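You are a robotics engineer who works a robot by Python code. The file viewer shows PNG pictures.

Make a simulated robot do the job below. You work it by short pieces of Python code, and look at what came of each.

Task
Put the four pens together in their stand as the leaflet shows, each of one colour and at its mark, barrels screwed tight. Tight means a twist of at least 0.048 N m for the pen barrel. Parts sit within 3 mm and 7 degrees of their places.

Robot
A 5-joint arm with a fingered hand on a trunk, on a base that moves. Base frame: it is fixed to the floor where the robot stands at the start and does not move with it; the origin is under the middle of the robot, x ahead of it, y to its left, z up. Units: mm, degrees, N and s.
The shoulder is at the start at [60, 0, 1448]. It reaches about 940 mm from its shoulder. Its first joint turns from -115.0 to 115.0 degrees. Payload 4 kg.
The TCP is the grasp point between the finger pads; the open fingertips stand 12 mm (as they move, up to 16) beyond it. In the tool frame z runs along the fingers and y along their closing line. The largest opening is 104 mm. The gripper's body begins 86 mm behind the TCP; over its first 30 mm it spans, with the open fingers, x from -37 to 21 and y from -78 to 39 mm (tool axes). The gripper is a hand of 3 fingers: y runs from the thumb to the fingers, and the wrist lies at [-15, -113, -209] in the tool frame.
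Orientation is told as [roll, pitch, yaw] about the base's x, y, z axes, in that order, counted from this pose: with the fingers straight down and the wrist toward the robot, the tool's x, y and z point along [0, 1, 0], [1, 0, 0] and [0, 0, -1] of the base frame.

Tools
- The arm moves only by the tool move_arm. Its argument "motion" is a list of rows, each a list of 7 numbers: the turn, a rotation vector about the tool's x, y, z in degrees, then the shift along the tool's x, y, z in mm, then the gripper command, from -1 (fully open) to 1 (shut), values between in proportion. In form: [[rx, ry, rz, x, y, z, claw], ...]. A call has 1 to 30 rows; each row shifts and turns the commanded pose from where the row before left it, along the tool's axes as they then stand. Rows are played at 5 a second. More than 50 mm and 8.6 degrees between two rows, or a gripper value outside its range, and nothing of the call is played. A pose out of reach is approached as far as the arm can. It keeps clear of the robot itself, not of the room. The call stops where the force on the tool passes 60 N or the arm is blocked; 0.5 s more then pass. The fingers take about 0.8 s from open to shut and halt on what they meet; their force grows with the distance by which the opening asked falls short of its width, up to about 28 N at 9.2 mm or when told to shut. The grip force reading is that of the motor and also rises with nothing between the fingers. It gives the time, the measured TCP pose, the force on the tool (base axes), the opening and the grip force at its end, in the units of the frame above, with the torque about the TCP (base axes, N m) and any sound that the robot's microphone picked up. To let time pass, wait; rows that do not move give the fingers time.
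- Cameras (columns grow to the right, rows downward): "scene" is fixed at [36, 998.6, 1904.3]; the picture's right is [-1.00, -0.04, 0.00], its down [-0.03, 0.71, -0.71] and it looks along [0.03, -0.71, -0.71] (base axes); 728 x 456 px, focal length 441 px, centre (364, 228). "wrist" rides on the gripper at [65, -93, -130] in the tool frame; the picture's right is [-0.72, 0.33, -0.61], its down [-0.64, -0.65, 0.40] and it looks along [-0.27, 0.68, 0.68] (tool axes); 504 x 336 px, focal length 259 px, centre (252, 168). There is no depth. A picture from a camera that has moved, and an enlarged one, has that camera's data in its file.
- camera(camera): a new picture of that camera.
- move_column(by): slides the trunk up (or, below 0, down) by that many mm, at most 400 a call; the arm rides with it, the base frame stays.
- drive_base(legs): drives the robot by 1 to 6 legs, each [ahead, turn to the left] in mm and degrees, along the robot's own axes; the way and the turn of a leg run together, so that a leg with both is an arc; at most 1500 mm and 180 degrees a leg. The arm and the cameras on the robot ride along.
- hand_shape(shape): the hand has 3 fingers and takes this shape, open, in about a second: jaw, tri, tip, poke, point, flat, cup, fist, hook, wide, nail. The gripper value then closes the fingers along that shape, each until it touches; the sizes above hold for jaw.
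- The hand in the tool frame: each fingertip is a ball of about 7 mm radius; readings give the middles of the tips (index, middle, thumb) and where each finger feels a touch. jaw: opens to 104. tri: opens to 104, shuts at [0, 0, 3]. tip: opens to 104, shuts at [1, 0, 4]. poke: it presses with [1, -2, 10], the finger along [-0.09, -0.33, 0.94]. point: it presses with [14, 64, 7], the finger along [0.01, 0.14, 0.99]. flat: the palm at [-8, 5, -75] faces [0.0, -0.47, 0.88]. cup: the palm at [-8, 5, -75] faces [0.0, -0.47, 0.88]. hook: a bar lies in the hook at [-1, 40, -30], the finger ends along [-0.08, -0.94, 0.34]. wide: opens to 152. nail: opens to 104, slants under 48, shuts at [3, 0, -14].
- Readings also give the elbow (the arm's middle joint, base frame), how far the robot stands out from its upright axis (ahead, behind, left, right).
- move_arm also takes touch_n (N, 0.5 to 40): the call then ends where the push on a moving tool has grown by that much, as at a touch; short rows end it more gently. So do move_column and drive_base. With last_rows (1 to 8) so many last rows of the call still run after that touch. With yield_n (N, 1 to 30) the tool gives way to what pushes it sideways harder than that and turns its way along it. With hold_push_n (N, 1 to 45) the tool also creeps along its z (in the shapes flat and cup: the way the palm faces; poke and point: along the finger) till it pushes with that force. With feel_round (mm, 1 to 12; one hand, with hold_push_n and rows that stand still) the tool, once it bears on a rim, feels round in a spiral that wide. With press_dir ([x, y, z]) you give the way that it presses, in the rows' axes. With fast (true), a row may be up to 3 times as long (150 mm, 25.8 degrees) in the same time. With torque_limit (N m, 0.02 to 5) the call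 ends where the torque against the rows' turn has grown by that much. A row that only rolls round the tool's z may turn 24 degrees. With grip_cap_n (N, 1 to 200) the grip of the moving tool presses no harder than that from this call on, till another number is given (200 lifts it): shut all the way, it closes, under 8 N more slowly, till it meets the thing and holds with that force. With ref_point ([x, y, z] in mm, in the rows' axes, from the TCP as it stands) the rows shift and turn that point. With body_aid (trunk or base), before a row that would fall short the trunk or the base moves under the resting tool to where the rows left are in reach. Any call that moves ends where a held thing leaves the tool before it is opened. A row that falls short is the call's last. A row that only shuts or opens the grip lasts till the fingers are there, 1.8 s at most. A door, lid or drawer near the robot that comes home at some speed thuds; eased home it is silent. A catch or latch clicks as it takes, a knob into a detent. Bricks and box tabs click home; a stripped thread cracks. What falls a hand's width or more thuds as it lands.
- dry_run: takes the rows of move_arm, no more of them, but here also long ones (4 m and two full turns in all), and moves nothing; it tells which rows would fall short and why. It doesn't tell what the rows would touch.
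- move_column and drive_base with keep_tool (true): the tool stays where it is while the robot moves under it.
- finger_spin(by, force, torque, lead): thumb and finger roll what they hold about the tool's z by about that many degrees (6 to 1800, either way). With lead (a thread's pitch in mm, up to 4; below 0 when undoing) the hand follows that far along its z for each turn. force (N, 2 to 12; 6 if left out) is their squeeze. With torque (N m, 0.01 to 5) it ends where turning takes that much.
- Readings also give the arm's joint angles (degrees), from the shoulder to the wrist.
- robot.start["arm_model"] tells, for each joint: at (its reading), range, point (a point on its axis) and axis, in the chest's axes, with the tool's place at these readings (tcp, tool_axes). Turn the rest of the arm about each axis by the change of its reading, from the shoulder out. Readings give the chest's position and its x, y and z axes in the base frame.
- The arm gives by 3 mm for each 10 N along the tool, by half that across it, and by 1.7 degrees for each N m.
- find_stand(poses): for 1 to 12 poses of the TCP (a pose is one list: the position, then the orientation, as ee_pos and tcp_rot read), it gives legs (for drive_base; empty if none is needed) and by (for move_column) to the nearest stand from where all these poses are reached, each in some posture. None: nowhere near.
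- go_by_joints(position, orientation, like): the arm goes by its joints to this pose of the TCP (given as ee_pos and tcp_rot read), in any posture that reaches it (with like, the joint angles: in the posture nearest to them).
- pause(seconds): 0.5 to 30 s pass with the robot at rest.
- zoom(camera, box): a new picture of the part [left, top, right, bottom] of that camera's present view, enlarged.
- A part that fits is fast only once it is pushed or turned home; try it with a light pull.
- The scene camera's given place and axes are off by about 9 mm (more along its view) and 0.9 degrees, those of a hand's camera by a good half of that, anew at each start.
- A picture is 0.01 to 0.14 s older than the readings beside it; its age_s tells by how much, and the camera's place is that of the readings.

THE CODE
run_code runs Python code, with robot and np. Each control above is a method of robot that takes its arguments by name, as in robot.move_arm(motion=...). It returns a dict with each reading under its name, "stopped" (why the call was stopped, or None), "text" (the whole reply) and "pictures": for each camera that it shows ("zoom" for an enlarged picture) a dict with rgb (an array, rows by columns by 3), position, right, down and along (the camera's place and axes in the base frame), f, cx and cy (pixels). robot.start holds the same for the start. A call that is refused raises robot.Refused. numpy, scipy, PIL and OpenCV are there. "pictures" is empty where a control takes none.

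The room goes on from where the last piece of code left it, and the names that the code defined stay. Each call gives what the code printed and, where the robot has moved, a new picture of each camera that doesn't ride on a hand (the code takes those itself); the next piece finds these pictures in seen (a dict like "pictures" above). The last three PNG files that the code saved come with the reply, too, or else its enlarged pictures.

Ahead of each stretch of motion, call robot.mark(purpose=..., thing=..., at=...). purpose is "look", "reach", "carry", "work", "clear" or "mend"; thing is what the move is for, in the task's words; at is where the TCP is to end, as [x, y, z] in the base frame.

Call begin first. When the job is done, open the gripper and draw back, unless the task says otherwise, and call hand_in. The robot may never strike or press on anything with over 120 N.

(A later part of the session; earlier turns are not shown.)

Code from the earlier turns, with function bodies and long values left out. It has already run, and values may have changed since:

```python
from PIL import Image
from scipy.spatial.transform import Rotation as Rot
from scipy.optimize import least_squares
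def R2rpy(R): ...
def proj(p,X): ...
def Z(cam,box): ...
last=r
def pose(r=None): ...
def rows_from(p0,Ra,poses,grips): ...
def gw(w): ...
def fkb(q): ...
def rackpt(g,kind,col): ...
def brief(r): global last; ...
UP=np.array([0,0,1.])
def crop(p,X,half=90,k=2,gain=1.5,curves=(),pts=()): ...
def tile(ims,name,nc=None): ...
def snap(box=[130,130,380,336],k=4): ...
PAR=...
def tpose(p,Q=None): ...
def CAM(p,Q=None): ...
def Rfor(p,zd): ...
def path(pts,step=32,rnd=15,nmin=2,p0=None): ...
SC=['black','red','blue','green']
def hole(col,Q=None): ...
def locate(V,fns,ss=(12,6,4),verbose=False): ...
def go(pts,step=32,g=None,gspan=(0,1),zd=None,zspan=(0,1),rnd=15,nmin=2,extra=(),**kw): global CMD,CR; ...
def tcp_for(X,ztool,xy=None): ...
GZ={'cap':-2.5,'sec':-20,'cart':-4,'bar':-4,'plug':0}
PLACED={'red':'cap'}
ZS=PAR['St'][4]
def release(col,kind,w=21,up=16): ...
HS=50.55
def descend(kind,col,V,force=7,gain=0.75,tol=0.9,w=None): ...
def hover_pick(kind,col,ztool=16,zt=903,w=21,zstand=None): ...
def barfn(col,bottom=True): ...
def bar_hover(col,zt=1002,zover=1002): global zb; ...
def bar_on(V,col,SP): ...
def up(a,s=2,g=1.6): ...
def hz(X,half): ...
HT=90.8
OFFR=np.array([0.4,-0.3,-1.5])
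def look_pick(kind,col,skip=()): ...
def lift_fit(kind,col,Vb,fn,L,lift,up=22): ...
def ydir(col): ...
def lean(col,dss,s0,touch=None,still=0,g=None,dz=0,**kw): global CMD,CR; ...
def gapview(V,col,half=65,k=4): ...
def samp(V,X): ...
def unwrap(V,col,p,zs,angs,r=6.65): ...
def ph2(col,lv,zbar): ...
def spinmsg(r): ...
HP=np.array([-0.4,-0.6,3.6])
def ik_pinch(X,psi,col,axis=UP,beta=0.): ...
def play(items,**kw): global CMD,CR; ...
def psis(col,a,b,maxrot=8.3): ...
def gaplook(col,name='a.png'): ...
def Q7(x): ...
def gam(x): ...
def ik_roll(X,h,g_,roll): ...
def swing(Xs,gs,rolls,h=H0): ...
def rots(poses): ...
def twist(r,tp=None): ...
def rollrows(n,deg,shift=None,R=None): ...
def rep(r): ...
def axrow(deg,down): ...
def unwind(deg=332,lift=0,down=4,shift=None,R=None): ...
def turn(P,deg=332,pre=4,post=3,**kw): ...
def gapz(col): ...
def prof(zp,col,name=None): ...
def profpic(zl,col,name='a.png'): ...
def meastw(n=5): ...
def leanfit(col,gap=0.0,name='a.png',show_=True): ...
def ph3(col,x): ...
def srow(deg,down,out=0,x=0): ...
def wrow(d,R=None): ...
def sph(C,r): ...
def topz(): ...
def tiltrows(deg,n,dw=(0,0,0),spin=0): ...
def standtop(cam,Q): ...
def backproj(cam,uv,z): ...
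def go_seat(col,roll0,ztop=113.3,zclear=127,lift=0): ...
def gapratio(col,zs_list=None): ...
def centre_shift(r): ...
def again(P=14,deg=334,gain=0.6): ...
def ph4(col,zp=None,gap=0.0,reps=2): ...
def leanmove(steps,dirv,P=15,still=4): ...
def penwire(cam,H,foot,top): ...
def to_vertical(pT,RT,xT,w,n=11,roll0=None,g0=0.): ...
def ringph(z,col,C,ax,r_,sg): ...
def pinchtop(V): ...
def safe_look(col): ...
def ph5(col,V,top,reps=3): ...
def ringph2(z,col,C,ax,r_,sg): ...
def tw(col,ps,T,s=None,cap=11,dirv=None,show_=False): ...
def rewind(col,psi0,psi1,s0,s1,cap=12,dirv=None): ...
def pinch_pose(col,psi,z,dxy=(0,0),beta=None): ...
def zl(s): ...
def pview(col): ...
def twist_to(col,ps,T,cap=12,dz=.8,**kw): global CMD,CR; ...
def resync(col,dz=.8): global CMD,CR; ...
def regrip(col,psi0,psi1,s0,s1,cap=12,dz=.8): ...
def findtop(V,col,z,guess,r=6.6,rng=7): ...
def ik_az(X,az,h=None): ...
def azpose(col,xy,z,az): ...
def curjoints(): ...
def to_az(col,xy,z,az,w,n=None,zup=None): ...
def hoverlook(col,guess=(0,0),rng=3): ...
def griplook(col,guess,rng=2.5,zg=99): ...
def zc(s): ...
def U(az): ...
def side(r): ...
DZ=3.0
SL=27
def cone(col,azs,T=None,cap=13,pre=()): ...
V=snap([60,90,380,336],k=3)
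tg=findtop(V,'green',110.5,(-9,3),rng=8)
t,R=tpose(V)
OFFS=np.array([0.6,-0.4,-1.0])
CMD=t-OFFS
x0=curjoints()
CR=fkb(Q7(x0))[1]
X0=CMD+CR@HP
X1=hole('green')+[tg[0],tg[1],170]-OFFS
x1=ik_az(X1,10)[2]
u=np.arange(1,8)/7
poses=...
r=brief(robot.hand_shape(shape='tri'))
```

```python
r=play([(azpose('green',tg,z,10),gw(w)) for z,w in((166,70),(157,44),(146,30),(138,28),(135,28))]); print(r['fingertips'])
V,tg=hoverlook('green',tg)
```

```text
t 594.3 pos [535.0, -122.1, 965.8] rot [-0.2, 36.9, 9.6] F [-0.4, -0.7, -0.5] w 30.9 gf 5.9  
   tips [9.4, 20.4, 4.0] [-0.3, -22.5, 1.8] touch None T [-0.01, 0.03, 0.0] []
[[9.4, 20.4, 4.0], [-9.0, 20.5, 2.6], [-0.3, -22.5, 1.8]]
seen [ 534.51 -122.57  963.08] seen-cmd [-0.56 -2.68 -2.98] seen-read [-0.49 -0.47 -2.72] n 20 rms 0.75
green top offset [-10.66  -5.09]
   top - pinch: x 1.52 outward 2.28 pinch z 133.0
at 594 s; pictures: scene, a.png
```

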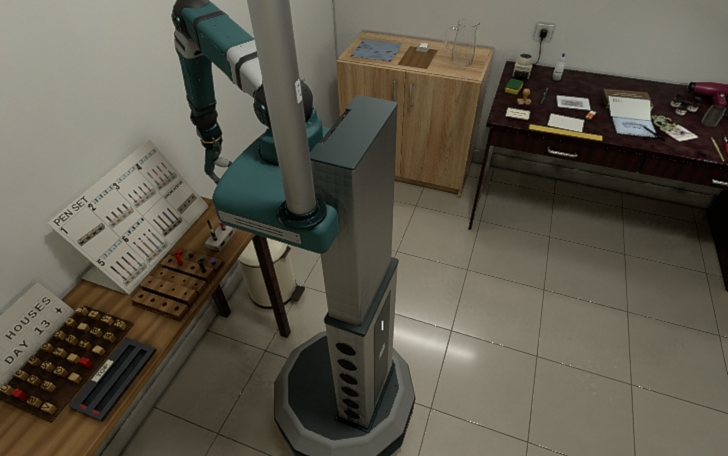

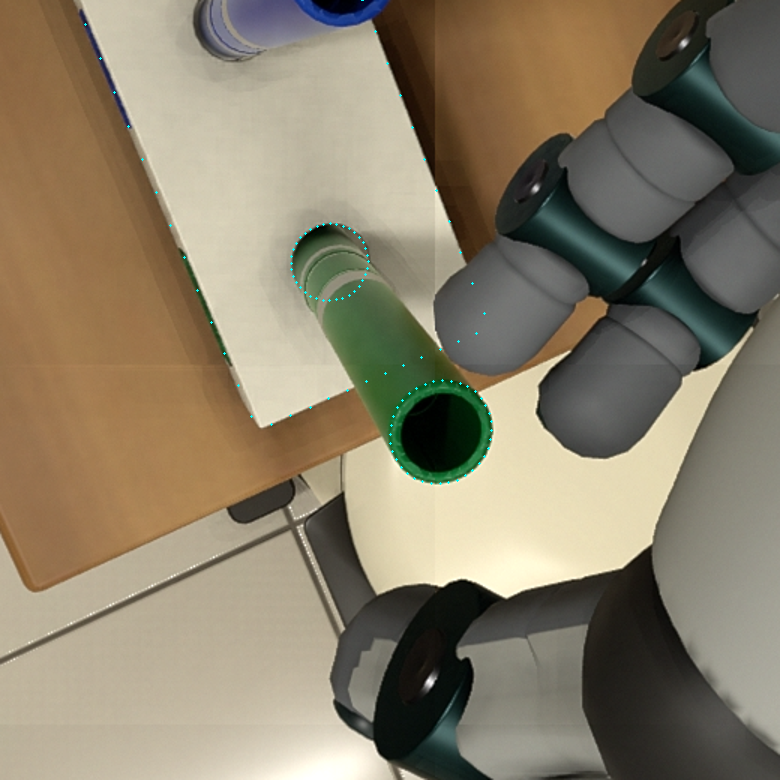

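```python
OFFS=np.array([0.0,-2.0,-0.7]); gxy=np.array(tg)*0.905-U(10)*1.5; g0=gw(28)
it=[(azpose('green',gxy+(tg-gxy)*k,z,10),g0) for k,z in((1,126),(1,116),(.8,107),(.3,101.5),(0,99))]+[(None,g0),(None,1),(None,1)]
it+=[(azpose('green',gxy*k,99,10),1) for k in(.6,.25,0)]+[(None,1)]*3
r=play(it,grip_cap_n=10); print(r['fingertips'],r['touch']); side(r)
def gview(col):
    V=safe_look(col); cam=CAM(V); t,R=tpose(V); z=Z('wrist',[215,165,335,245])
    tile([crop(V,proj(cam,t+R@HP-[0,0,25]),250,1.0,1.4),up(z['rgb'],1.5,1.7)],'a.png'); return V
V=gview('green')
```

```text
t 598.0 pos [546.1, -114.6, 929.8] rot [-0.3, 36.7, 9.5] F [1.5, 0.3, 0.0] w 14.5 gf 7.8  
   tips [8.7, 15.5, 3.9] [1.4, -13.9, 3.3] touch [[6.0, 12.2, 6.7], [-4.7, 12.8, 11.6], [-0.4, -9.2, -4.4]] T [0.0, -0.02, -0.02] ['mean force: [0.27, 0.05, -0.25]']
[[8.7, 15.5, 3.9], [-8.3, 15.5, 3.9], [1.4, -13.9, 3.3]] [[6.0, 12.2, 6.7], [-4.7, 12.8, 11.6], [-0.4, -9.2, -4.4]]
   force outward 0.27 x 0.00 up -0.25  couple -0.020
at 598 s; pictures: scene, a.png
```

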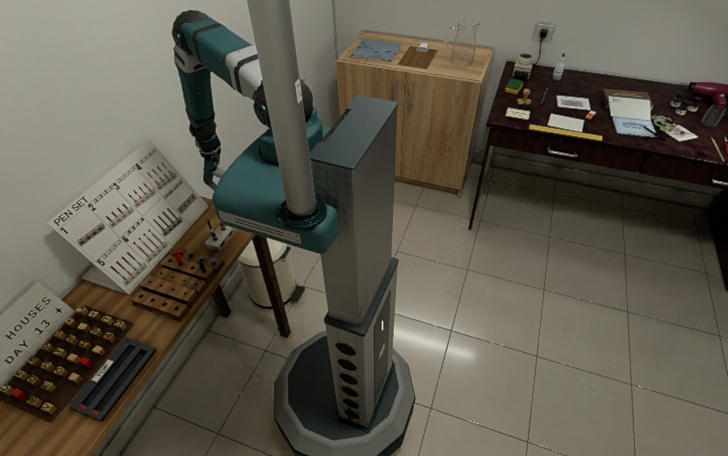

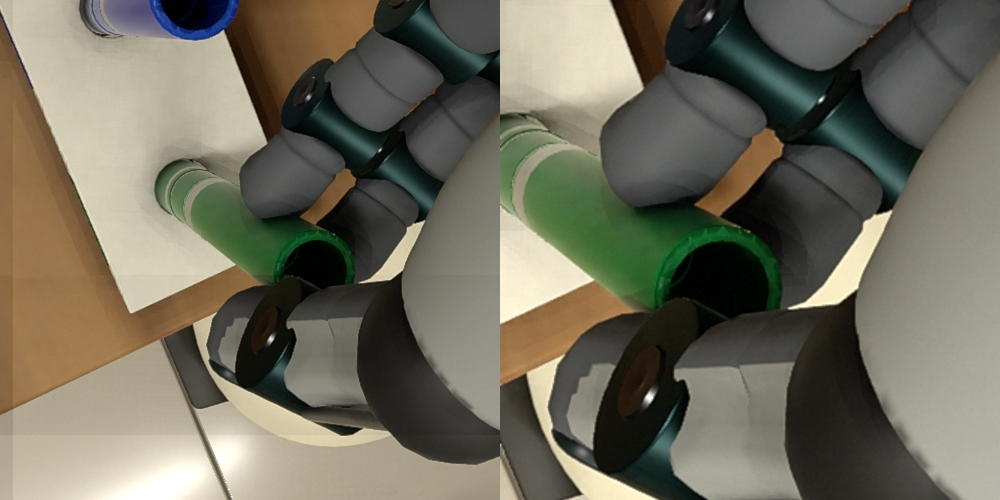

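```python
r=play([(None,1)]*5,grip_cap_n=24); print(r['fingertips'],r['touch']); side(r); V=gview('green')
```

```text
t 599.2 pos [547.1, -115.1, 930.8] rot [-0.4, 36.8, 9.4] F [2.7, 2.2, 1.4] w 10.2 gf 24.5  
   tips [11.1, 15.7, 4.1] [-1.1, -6.4, 1.3] touch [[7.9, 13.9, 7.5], [-5.5, 7.4, 2.8], [0.1, -5.3, -6.4]] T [0.18, -0.28, 0.02] ['mean force: [1.99, 0.45, -0.03]']
[[11.1, 15.7, 4.1], [-8.3, 6.4, 0.3], [-1.1, -6.4, 1.3]] [[7.9, 13.9, 7.5], [-5.5, 7.4, 2.8], [0.1, -5.3, -6.4]]
   force outward 2.04 x 0.11 up -0.03  couple -0.306
at 599 s; pictures: scene, a.png
```

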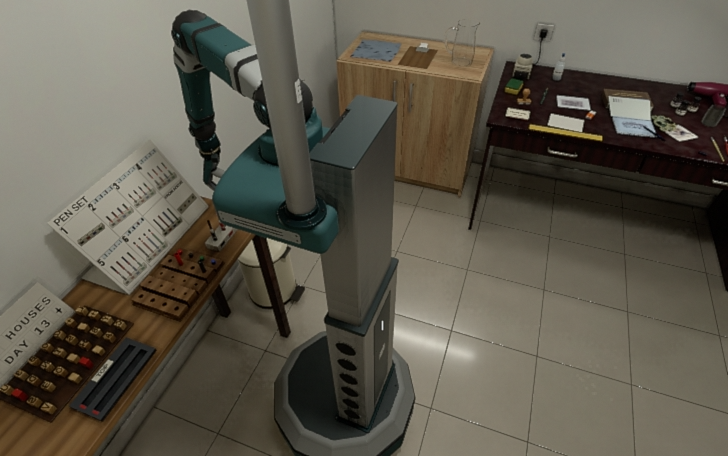

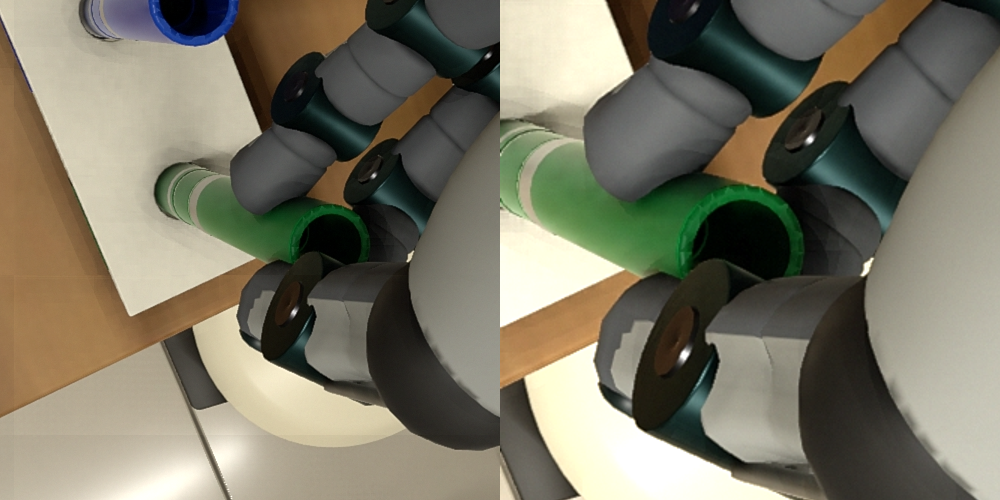

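```python
def ik_side(X,beta=35,el=12,h=None):
    h=HS if h is None else h; py=-np.sin(np.radians(beta)); pz=-np.sin(np.radians(el)); p=np.array([np.sqrt(1-py*py-pz*pz),py,pz])
    def f(x):
        t,R=fkb(Q7(x)); return np.r_[t+R@h-X,(R@p-UP)*300]
    r=min((least_squares(f,[20,90,110,-80,s]) for s in(-80,80)),key=lambda r:r.cost+1e-6*np.abs(r.x[4])); assert r.cost<1e-3; return fkb(Q7(r.x))+(r.x,)
HS=np.array([0.3,-0.6,1.5])
corners=np.array([[x,y,z] for x in(-37,21) for y in(-78,39) for z in(-86,-116)]+[[65,-93,-130],[-15,-113,-209],[0,41,-50]])
for col in SC:
    p,R,x=ik_side(hole(col)+[0,0,35]); W=p+corners@R.T
    print(col,x,'z az %.0f y az %.0f'%(np.degrees(np.arctan2(R[1,2],R[0,2])),np.degrees(np.arctan2(R[1,1],R[0,1]))),'lowest',W[W[:,2].argmin()],'wrist',W[9],'cam',W[8])
    print('   ',robot.find_stand(poses=[list(map(float,np.r_[p,R2rpy(R)]))])['text'][:200].replace('\n',' | '))
print(PAR['G'])
```

```text
black [ 12.78 110.15  95.37 -84.8  112.79] z az 2 y az -97 lowest [494.79  12.48 828.47] wrist [393.17 119.44 958.66] cam [483.49  59.25 994.15]
    legs: [] | by: 0.0
red [ 19.43 109.49  94.26 -83.02 112.79] z az -5 y az -103 lowest [478.39 -23.83 828.47] wrist [389.83  94.17 958.66] cam [472.58  23.93 994.15]
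    legs: [] | by: 0.0
blue [ 25.57 108.64  92.51 -80.42 112.79] z az -11 y az -109 lowest [463.23 -60.97 828.47] wrist [387.8   65.83 958.66] cam [462.56 -12.86 994.15]
    legs: [] | by: 0.0
green [ 31.13 107.74  90.06 -77.07 112.79] z az -16 y az -115 lowest [448.99 -99.16 828.47] wrist [386.21  34.35 958.66] cam [452.99 -51.22 994.15]
    legs: [] | by: 0.0
[631.84 296.74 -18.    43.04  47.04 846.09 868.   851.63 879.14 827.81]
at 599 s; pictures: scene
```

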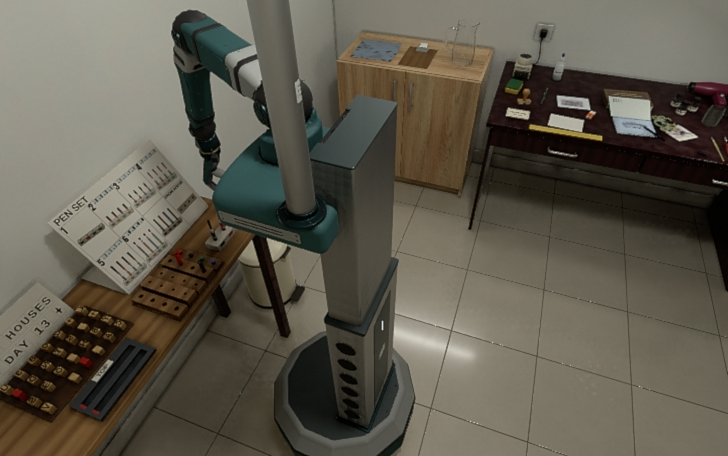

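```python
import inspect
a=robot.camera(camera='wrist')['pictures']['wrist']; b=robot.zoom(camera='scene',box=[200,150,330,260])['pictures']['zoom']
Image.fromarray(a['rgb']).resize((1008,672)).save('a.png'); Image.fromarray(b['rgb']).save('b.png')
c=robot.camera(camera='scene')['pictures']['scene']; Image.fromarray(c['rgb']).save('c.png')
```

```text
at 599 s; pictures: a.png, b.png, c.png
```

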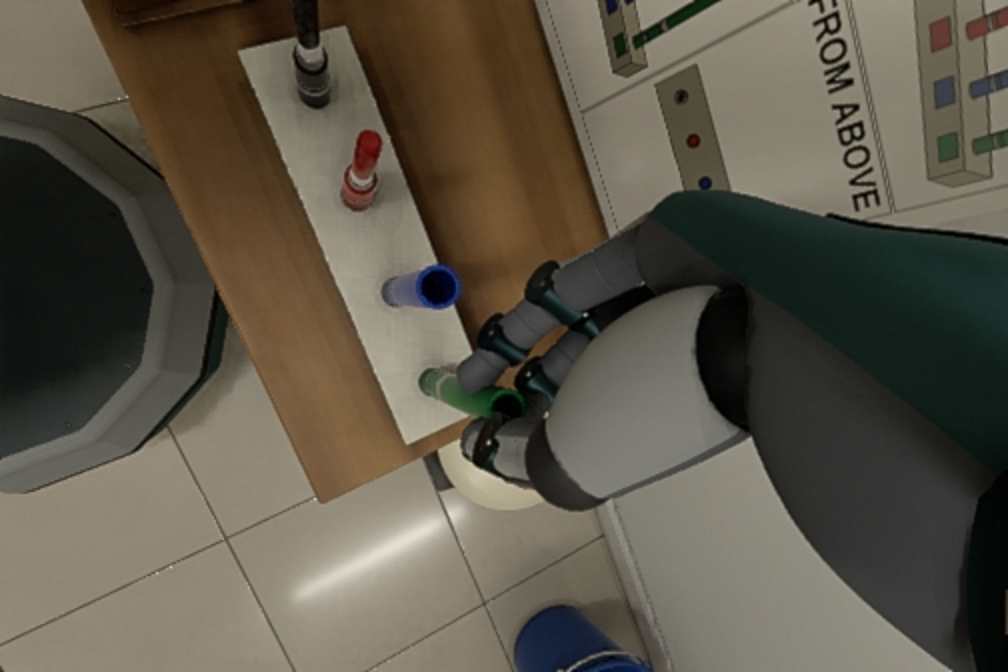

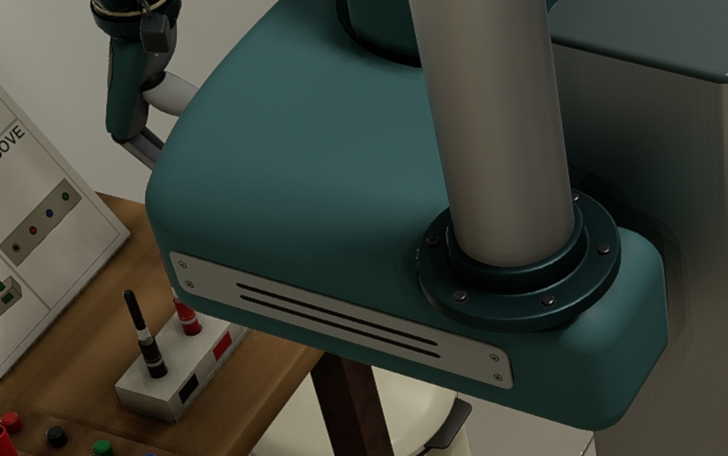

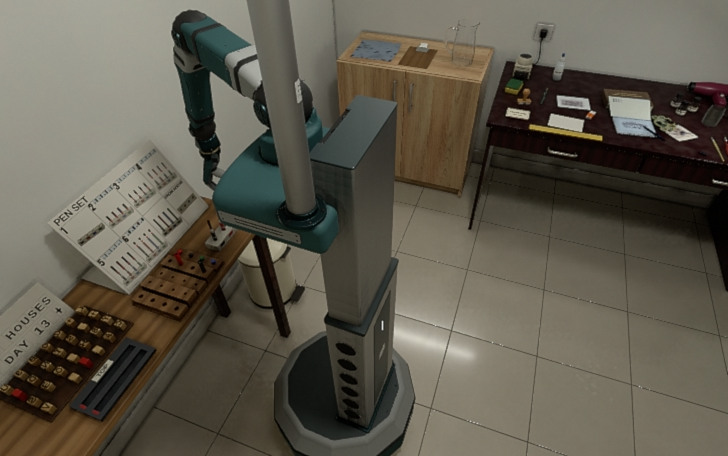

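```python
X=rackpt(PAR['G'],'bar','red'); print(X, rackpt(PAR['G'],'bar','black'))
hv=tcp_for(X,15)-OFFR; print(hv)
pT=np.r_[hv[:2]+[-2,-12],948]; RT=Rfor(pT,-UP)
def jfor(p,R,x0=(0,90,100,-50,0)):
    def f(x): pp,RR=fkb(Q7(x)); return np.r_[pp-p,Rot.from_matrix(RR.T@R).as_rotvec()*300]
    return least_squares(f,x0).x
xT=jfor(pT,RT); x0=curjoints(); print(x0,gam(x0),xT,gam(xT))
def leg(pts,xA,xB,span=(0,1),step=30,rnd=20):
    PP,s=path(pts,step,rnd); a=np.clip((s-span[0])/(span[1]-span[0]),0,1); gA,gB=gam(xA),gam(xB)
    return swing(PP,gA+(gB-gA)*a,xA[4]+(xB[4]-xA[4])*a),s
poses,s=leg([CMD+[0,0,48],np.r_[CMD[:2]+(pT-CMD)[:2]*.55,982],pT],x0,xT,span=(.08,1),step=30)
print(len(poses),rots(poses)); 
for p,R in poses: print(np.round(p), np.round(min((p+R@np.array([0,sg*21,3.5]))[2] for sg in(1,-1))-7-ZS))
print(robot.dry_run(motion=rows_from(CMD,CR,poses,[gw(28)]*len(poses)))['text'])
```

```text
[670.09 135.92 879.14] [588.23 162.52 879.14]
[670.02 136.76 895.64]
[ 24.65  76.72  84.33  18.94 -54.56] -3.7632005516631556e-14 [ -5.42  72.41 114.55 -43.98  -0.01] 36.99932812908726
15 (array([0. , 0. , 3.9, 3.4, 3.7, 4. , 4.2, 4.3, 4.3, 4.2, 4. , 3.6, 3.1, 2.5, 1.8]), array([10.4, 14.4, 17.7, 20.7, 24.2, 26.3, 27.5, 27.9, 27.5, 26.2, 24.2, 21.5, 18.1, 14.4, 10.4]))
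[ 547. -114.  940.] 90.0
[ 547. -114.  955.] 105.0
[ 549. -110.  972.] 122.0
[558. -93. 978.] 129.0
[569. -71. 979.] 131.0
[581. -48. 980.] 133.0
[593. -23. 981.] 134.0
[606.   2. 981.] 136.0
[618.  26. 979.] 135.0
[630.  49. 972.] 130.0
[640.  69. 965.] 124.0
[649.  88. 960.] 120.0
[657. 103. 955.] 116.0
[664. 116. 951.] 112.0
[668. 125. 948.] 110.0
every row is in reach
fingertips at the last pose, as now bent (base frame): [[685.0, 130.0, 944.0], [672.0, 113.0, 947.0], [662.0, 123.0, 947.0]]
at 599 s; pictures: scene
```

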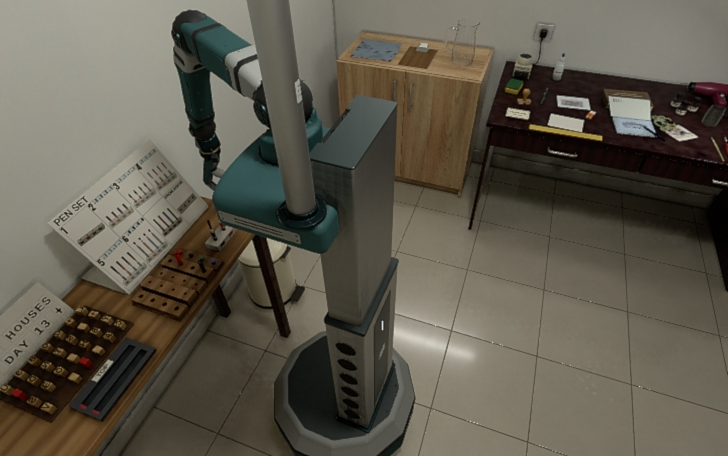

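```python
robot.mark(purpose='clear',thing='green pen barrel',at=(CMD+[0,0,48]).tolist())
pT=np.r_[hv[:2]+[-8,-24],945]; RT=Rfor(pT,-UP); xT=jfor(pT,RT)
poses,s=leg([CMD+[0,0,50],np.r_[CMD[:2]+(pT-CMD)[:2]*.55,982],pT],x0,xT,span=(.1,1),step=30)
r=play([(None,gw(30))]+[(p,gw(30)) for p in poses],grip_cap_n=6)
robot.mark(purpose='reach',thing='red pen barrel',at=tcp_for(X,GZ['bar']).tolist())
r=brief(robot.hand_shape(shape='tip')); GRIP=-1
r=go([np.r_[hv[:2]+[-1,-3],hv[2]+18],hv],step=16,g=gw(21),gspan=(0,.85),zd=-UP,rnd=12)
V=look_pick('bar','red')
tile([crop(V,proj(CAM(V),X),300,1.2,1.4)],'a.png')
```

```text
t 603.3 pos [661.9, 112.2, 943.9] rot [0.0, 0.0, -16.2] F [0.0, -0.7, -0.2] w 32.2 gf 0.0  
   tips [7.5, 21.9, 4.0] [0.4, -23.1, 3.3] touch None T [-0.01, -0.02, 0.01] []
t 604.2 pos [662.0, 112.0, 944.2] rot [0.0, 0.0, -16.2] F [1.2, -0.1, -0.2] w 93.3 gf 0.0  
t 606.4 pos [670.6, 134.6, 895.6] rot [-0.1, 0.1, -13.0] F [0.5, 1.1, -0.1] w 28.2 gf 2.9  
   cmd [670.02 136.76 895.64] err [ 0.58 -2.16 -0.04] drot [-0.1  0.1 -0.1]
seen [669.9  134.34 895.62] seen-cmd [-0.12 -2.42 -0.01] seen-read [-0.7  -0.26  0.02] n 164 rms 0.53
part top in tool [ 1.58 -0.15 16.49]
at 607 s; pictures: scene, a.png
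```

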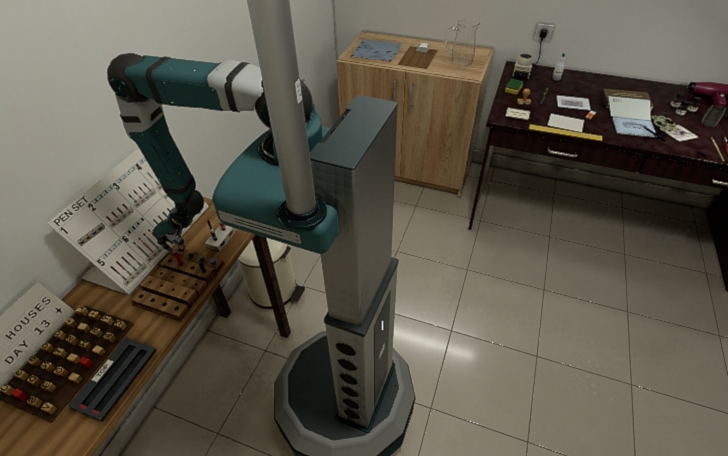

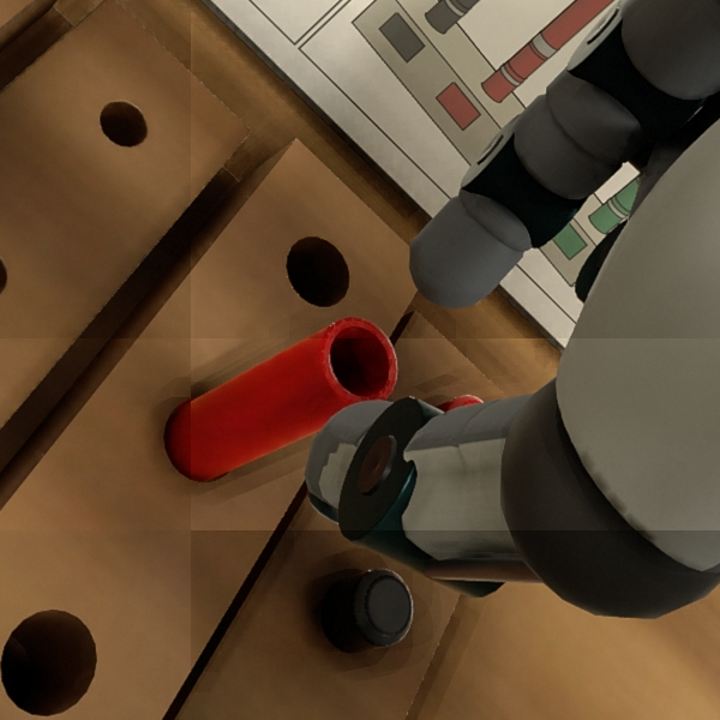

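```python
col='red'
Va,Vb=descend('bar',col,V,force=6,gain=0.7,tol=0.8)
print(last['touch'],last['gripper_width'])
if last['gripper_width']>9: V=lift_fit('bar',col,Vb,barfn(col,False),75.3,62,up=38)
```

```text
t 607.7 pos [671.2, 136.1, 872.9] rot [0.0, 0.1, -13.0] F [-0.9, 0.3, -0.1] w 23.2 gf 0.1  
   cmd [670.38 138.24 874.15] err [ 0.82 -2.14 -1.25] drot [ 0.   0.1 -0.3]
seen [671.2  135.63 873.67] seen-cmd [ 0.82 -2.61 -0.48] seen-read [ 0.   -0.47  0.77] n 124 rms 0.53
part top in tool [ 0.04 -1.16 -5.47]
t 609.2 pos [671.0, 136.1, 873.1] rot [0.0, 0.1, -13.0] F [0.1, 1.2, -0.9] w 10.9 gf 2.7  
   tips [1.1, 12.2, 4.0] [0.2, -12.0, 3.0] touch [[0.5, 6.7, 3.8], None, [0.6, -5.6, 2.9]]
seen [671.01 135.68 874.02] seen-cmd [ 0.63 -2.56 -0.13] seen-read [ 0.01 -0.42  0.92] n 127 rms 0.58
part top in tool [ 0.03 -0.96 -5.11]
[[0.5, 6.7, 3.8], None, [0.6, -5.6, 2.9]] 10.9
t 610.6 pos [670.2, 135.8, 934.3] rot [0.0, 0.1, -13.0] F [-0.7, -0.2, -0.1] w 8.7 gf 2.9  
   cmd [670.38 138.24 936.15] err [-0.18 -2.44 -1.85] drot [ 0.   0.1 -0.3]
[[1.1, 12.2, 4.0], [-9.1, -3.1, -54.7], [0.2, -12.0, 3.0]] [[-0.3, 7.2, 3.6], None, [1.6, -5.2, 2.6]]
seen [670.43 135.57 935.33] seen-cmd [ 0.05 -2.66 -0.82] seen-read [ 0.23 -0.23  1.03] n 216 rms 0.35
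held [ 0.41  0.13 70.04  0.75  2.36] score 37.5/47 end in tool [-0.46 -2.61 70.04] axis [2.46 0.07]
at 611 s; pictures: scene, a.png
```

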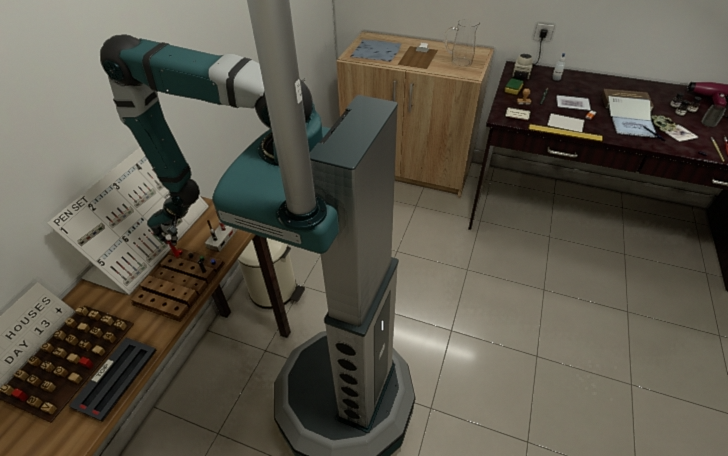

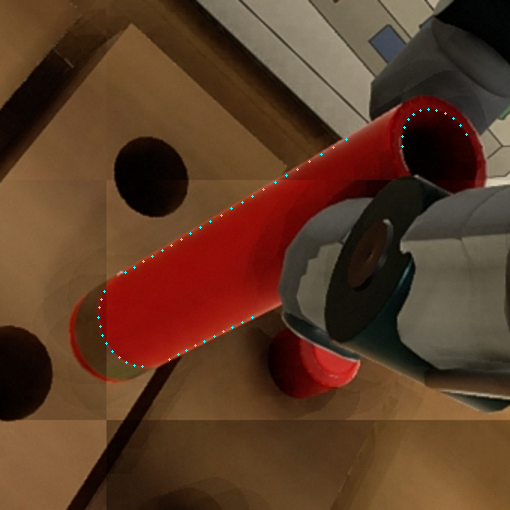

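```python
OFFS=np.array([0,-2.3,-0.7]); V=bar_hover('red',zt=1002,zover=1003)
```

```text
t 613.2 pos [575.3, -20.3, 993.7] rot [0.6, -2.4, -38.5] F [0.1, -0.2, -0.6] w 8.7 gf 3.2  
   cmd [575.11 -19.6  994.64] err [ 0.19 -0.7  -0.94] drot [-0.14 -0.04 -0.08]
   tips [1.1, 12.2, 4.0] [0.2, -12.0, 3.0] touch [[0.3, 7.4, 4.0], None, [1.5, -5.9, 3.1]]
seen [575.49 -22.16 993.74] seen-cmd [ 0.38 -2.56 -0.9 ] seen-read [ 0.19 -1.86  0.04] n 98 rms 0.27
held [ 0.35  0.23 70.12  0.8   2.38] score 44.4/51 end in tool [-0.58 -2.53 70.12] axis [0.04 0.1 ]
pen lean [ 0.68 -0.26 -1.13] top offset [ 1.2  -0.47 90.8 ] n 33
end - top [-0.82 -0.01  5.23]
at 613 s; pictures: scene, a.png
```

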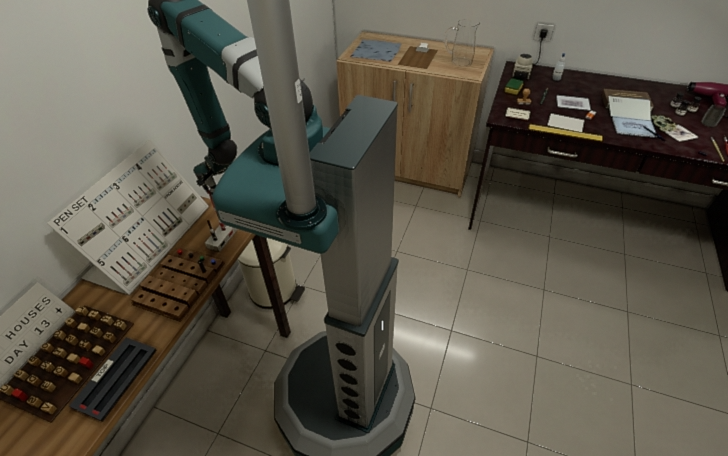

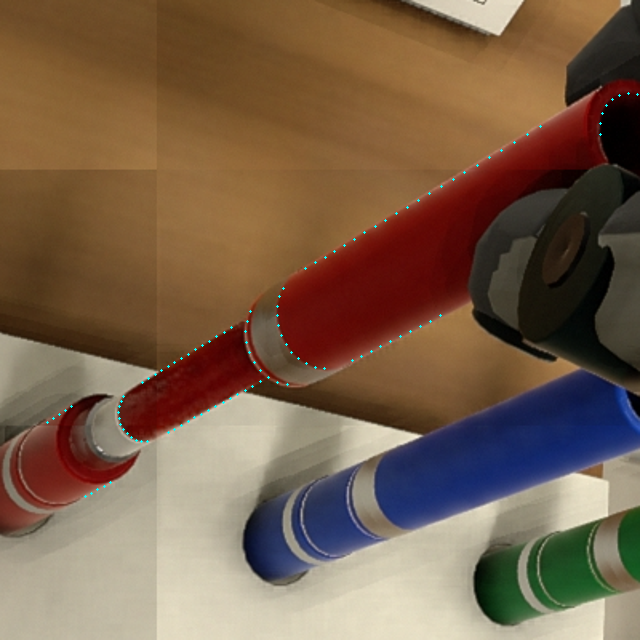

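```python
OFFS=np.array([0.3,-2.5,-0.8]); SP=hole('red')+[0.5,-0.2,HT]; V,c,ax=bar_on(V,'red',SP)
```

```text
t 617.7 pos [575.6, -21.9, 935.7] rot [0.6, -2.4, -38.4] F [0.3, -0.2, 1.5] w 8.7 gf 3.5 STOP stopped in row 20: the force on the tool changed by as much as was asked; the commanded pose now lies on the row's line, as far along as the tool got
   cmd [575.21 -19.45 935.7 ] err [ 0.39 -2.45  0.  ] drot [-0.19 -0.02  0.08]
   tips [1.1, 12.2, 4.0] [0.2, -12.0, 3.0] touch [[-0.9, 6.6, 4.0], None, [1.1, -6.0, 3.0]] []
seen [575.54 -22.62 935.98] seen-cmd [ 0.34 -3.16  0.28] seen-read [-0.06 -0.72  0.28] n 96 rms 0.34
held [ 0.26  0.53 69.61  0.4   3.06] score 42.5/47 end in tool [-0.19 -3.   69.61] axis [ 0.22 -0.64]
end [ 0.42 -0.35 38.77] gap to shoulder 4.4
at 618 s; pictures: scene, a.png
```

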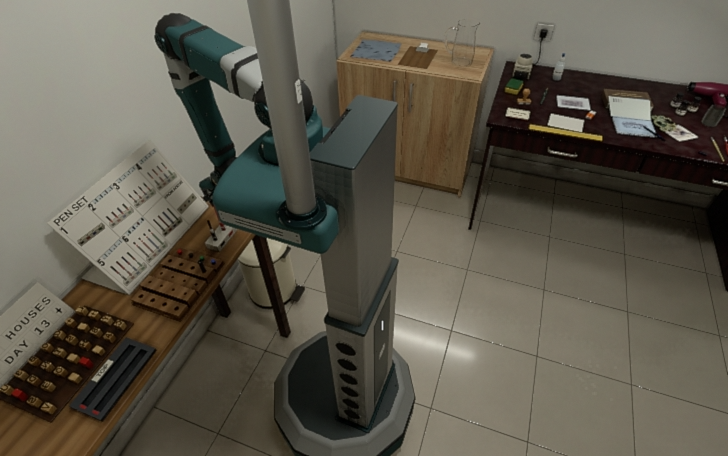

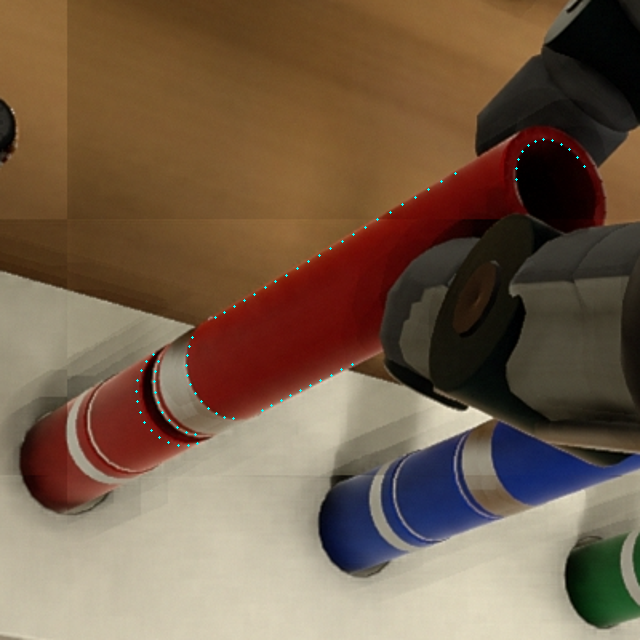

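```python
z=hz(hole('red')+[0,0,30],12); profpic([z],'red'); Image.fromarray(np.clip(z['rgb']*1.6,0,255).astype(np.uint8)).save('b.png')
```

```text
rise [ 8.52 13.96 20.72 40.   41.88] fall [17.04 19.56 20.04 21.4  36.24 36.96 37.88 40.68 49.  ]
at 618 s; pictures: a.png, b.png
```

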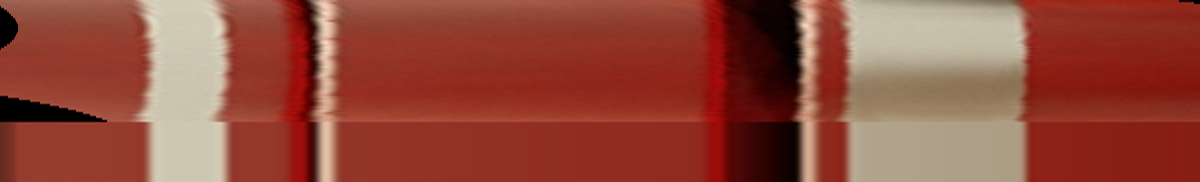

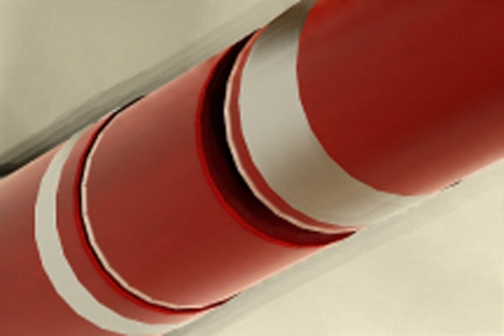

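```python
r=release('red','bar',up=20); PLACED['red']='bar'
OFFR=np.array([0.4,-2.3,-0.7])
V=hover_pick('bar','black',ztool=15,w=21,zt=925,zstand=958)
tile([crop(V,proj(CAM(V),rackpt(PAR['G'],'bar','black')),300,1.2,1.4)],'a.png')
```

```text
t 619.3 pos [574.4, -20.1, 955.5] rot [0.6, -2.5, -38.5] F [0.2, 0.3, 0.3] w 19.2 gf 0.0  
   cmd [575.21 -19.45 955.7 ] err [-0.81 -0.65 -0.2 ] drot [-0.19 -0.12 -0.02]
t 621.7 pos [589.2, 163.2, 895.4] rot [0.0, 0.0, -11.7] F [-0.4, -0.4, -0.4] w 19.1 gf 0.1  
   cmd [588.14 165.36 894.84] err [ 1.06 -2.16  0.56] drot [ 0.   -0.   -0.34]
seen [588.63 162.51 895.14] seen-cmd [ 0.48 -2.86  0.31] seen-read [-0.57 -0.69 -0.26] n 161 rms 0.35
part top in tool [-0.1  -0.38 16.01]
at 622 s; pictures: scene, a.png
```

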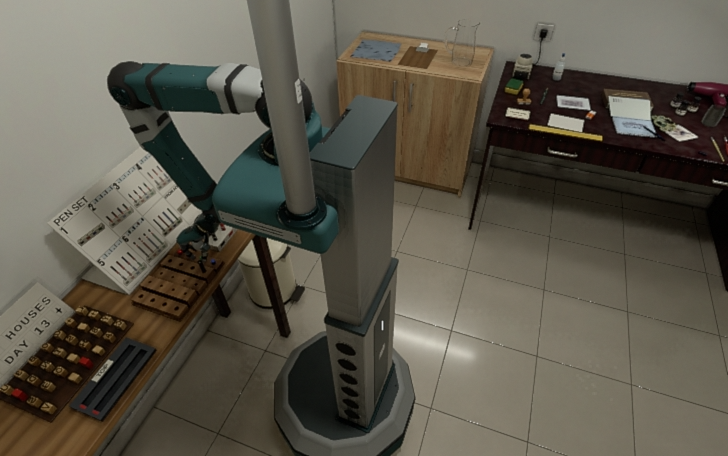

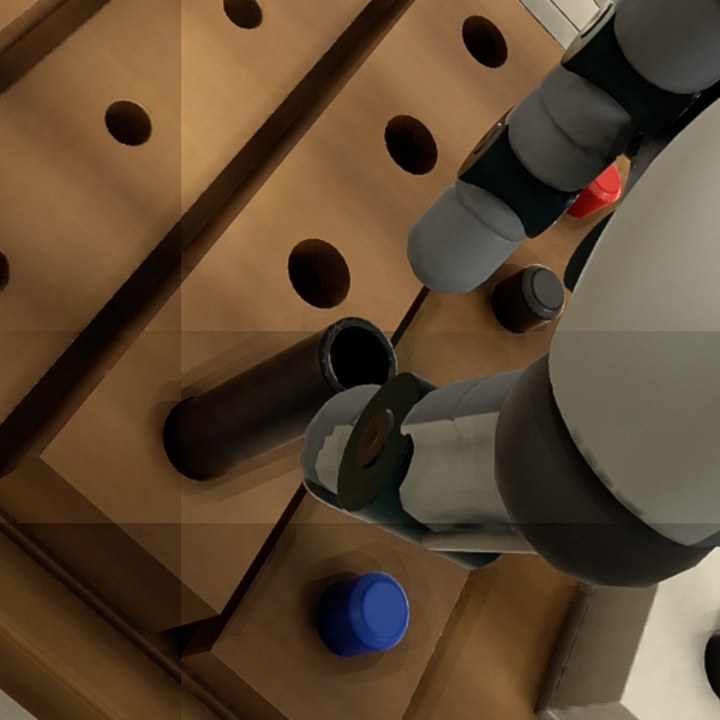

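```python
col='black'
Va,Vb=descend('bar',col,V,force=6,gain=0.6,tol=0.8)
print(last['touch'],last['gripper_width'])
if last['gripper_width']>8: V=lift_fit('bar',col,Vb,barfn(col,False),75.3,62,up=38)
```

```text
t 622.8 pos [587.8, 163.2, 873.8] rot [0.1, 0.0, -11.7] F [-0.6, -0.7, 0.3] w 19.1 gf 0.1  
   cmd [588.09 165.7  873.83] err [-0.29 -2.5  -0.03] drot [ 0.1  -0.   -0.39]
seen [588.88 162.8  874.02] seen-cmd [ 0.79 -2.9   0.19] seen-read [ 1.08 -0.4   0.22] n 125 rms 0.42
part top in tool [-0.39 -0.59 -5.12]
t 624.1 pos [587.8, 163.2, 873.9] rot [0.1, 0.0, -11.7] F [-0.3, 0.3, -0.2] w 7.6 gf 6.0  
   tips [1.6, 10.2, 3.8] [0.1, -13.3, 3.2] touch [[0.0, 6.3, 3.9], None, [1.2, -6.9, 3.0]]
seen [588.98 162.86 873.87] seen-cmd [ 0.89 -2.84  0.04] seen-read [ 1.18 -0.34 -0.03] n 126 rms 0.37
part top in tool [-0.48 -0.67 -5.27]
[[0.0, 6.3, 3.9], None, [1.2, -6.9, 3.0]] 7.6
at 624 s; pictures: scene, 2761_zoom.png, 2762_zoom.png, 2763_zoom.png
```

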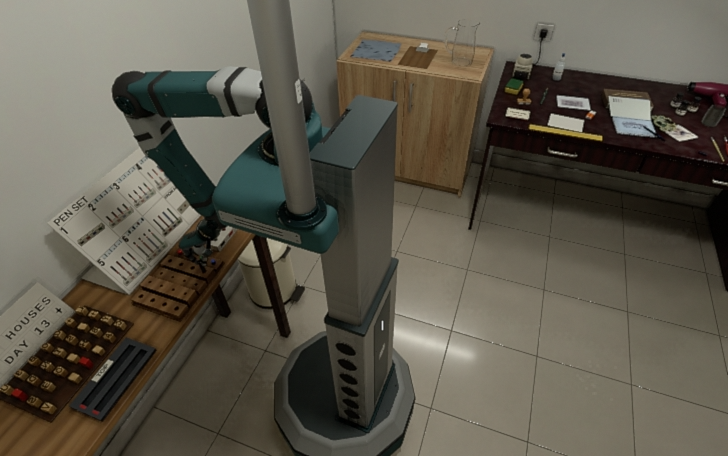

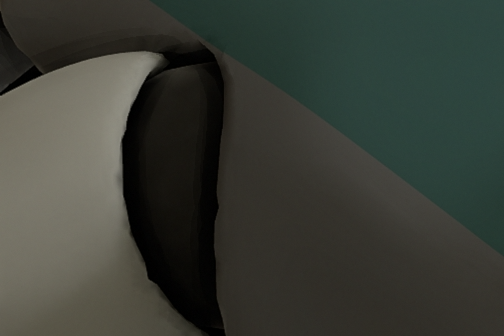

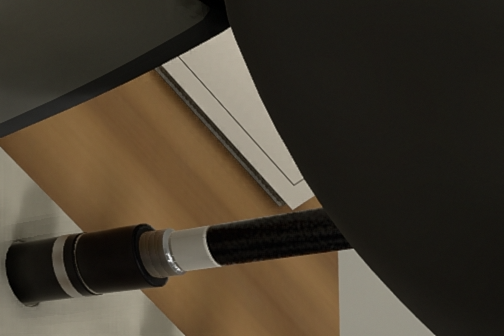

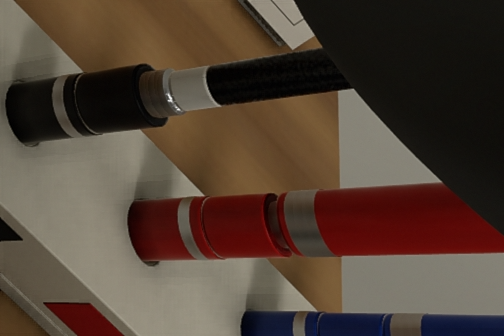

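```python
V=lift_fit('bar',col,Vb,barfn(col,False),75.3,62,up=38)
```

```text
t 625.5 pos [587.4, 163.9, 936.9] rot [0.1, 0.0, -11.7] F [0.5, 0.2, -0.3] w 7.6 gf 6.5  
   cmd [588.09 165.7  935.83] err [-0.69 -1.8   1.07] drot [ 0.1   0.   -0.39]
[[1.6, 10.2, 3.8], [-9.3, -3.6, -58.6], [0.1, -13.3, 3.2]] [[0.0, 4.6, 3.9], None, [1.8, -6.3, 3.5]]
seen [588.01 163.71 936.51] seen-cmd [-0.08 -1.99  0.68] seen-read [ 0.61 -0.19 -0.39] n 271 rms 0.23
held [-0.12 -0.36 70.01 -0.34  1.35] score 37.1/40 end in tool [ 0.27 -1.93 70.01] axis [ 1.16 -0.79]
at 626 s; pictures: scene, a.png
```

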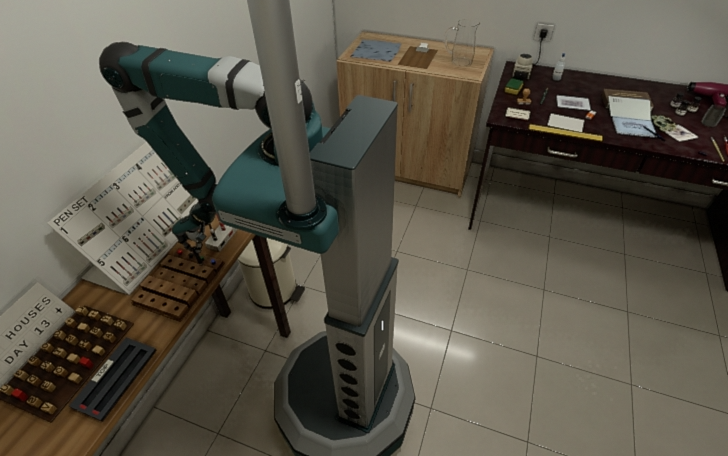

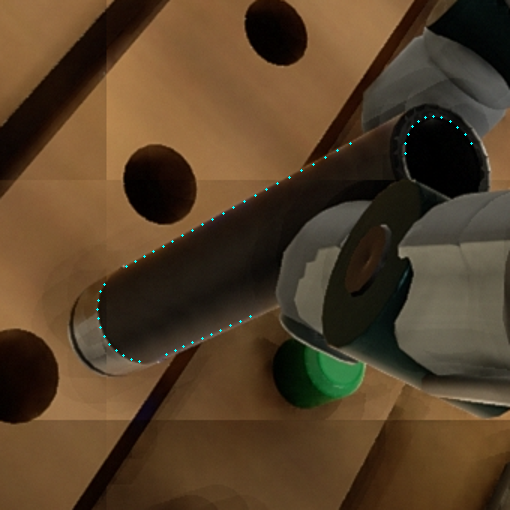

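```python
V=bar_hover('black',zt=996,zover=1003)
```

```text
t 627.6 pos [590.9, 26.5, 996.0] rot [-0.4, -1.3, -30.3] F [0.0, -0.2, -1.0] w 7.5 gf 5.7  
   cmd [591.12  28.32 994.68] err [-0.22 -1.82  1.32] drot [-0.05  0.05 -0.21]
   tips [1.6, 10.2, 3.8] [0.1, -13.3, 3.2] touch [[-0.2, 6.0, 3.8], None, [0.5, -6.7, 3.2]]
seen [590.61  25.85 994.26] seen-cmd [-0.51 -2.47 -0.43] seen-read [-0.29 -0.65 -1.74] n 177 rms 0.30
held [-0.1  -0.41 69.93 -0.19  1.63] score 48.9/54 end in tool [ 0.12 -2.3  69.93] axis [ 0.31 -0.08]
pen lean [ 0.34 -0.16 -1.21] top offset [ 0.6  -0.29 90.8 ] n 39
end - top [-1.79  0.46  5.95]
at 628 s; pictures: scene, a.png
```

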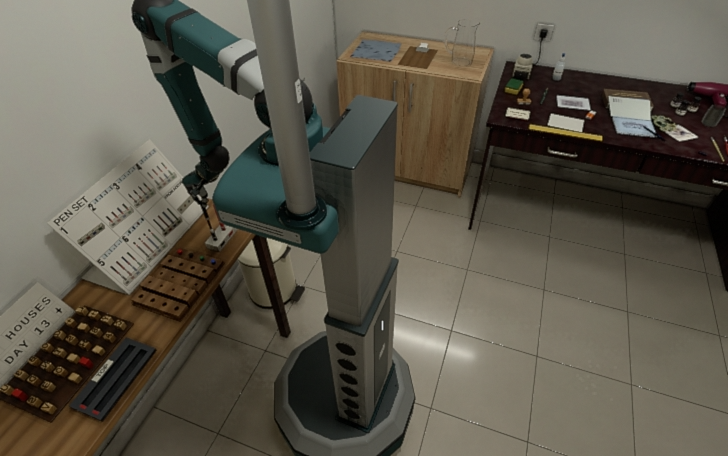

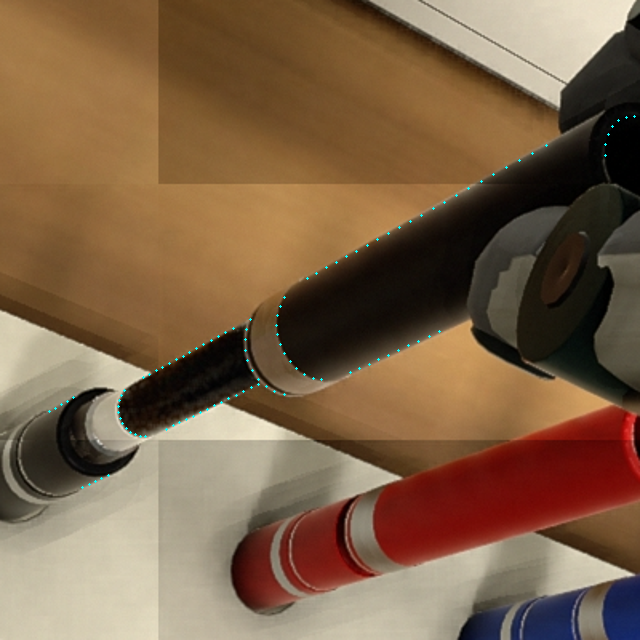

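```python
SP=hole('black')+[0.3,-0.15,HT]; V,c,ax=bar_on(V,'black',SP)
z=hz(hole('black')+[0,0,30],12); profpic([z],'black','b.png'); Image.fromarray(np.clip(z['rgb']*1.8,0,255).astype(np.uint8)).save('c.png')
```

```text
t 632.1 pos [591.2, 24.7, 935.4] rot [-0.3, -1.7, -30.4] F [-0.4, -1.1, 1.1] w 8.1 gf 6.2 STOP stopped in row 20: the force on the tool changed by as much as was asked; the commanded pose now lies on the row's line, as far along as the tool got
   cmd [591.95  28.1  935.4 ] err [-0.75 -3.4   0.  ] drot [-0.1  -0.07 -0.14]
   tips [1.6, 10.2, 3.8] [0.1, -13.3, 3.2] touch [[-0.8, 6.1, 3.7], None, [0.6, -7.4, 3.5]] []
seen [591.13  24.42 935.55] seen-cmd [-0.82 -3.68  0.15] seen-read [-0.07 -0.28  0.15] n 105 rms 0.15
held [-0.19 -0.28 69.35 -0.93  2.69] score 46.3/53 end in tool [ 0.87 -3.37 69.35] axis [ 0.26 -1.03]
end [-0.52 -0.33 38.58] gap to shoulder 4.2
rise [ 8.28 12.84 19.64 39.16 41.08] fall [15.96 18.52 20.36 35.4  39.88 48.28]
at 632 s; pictures: scene, a.png, b.png, c.png
```

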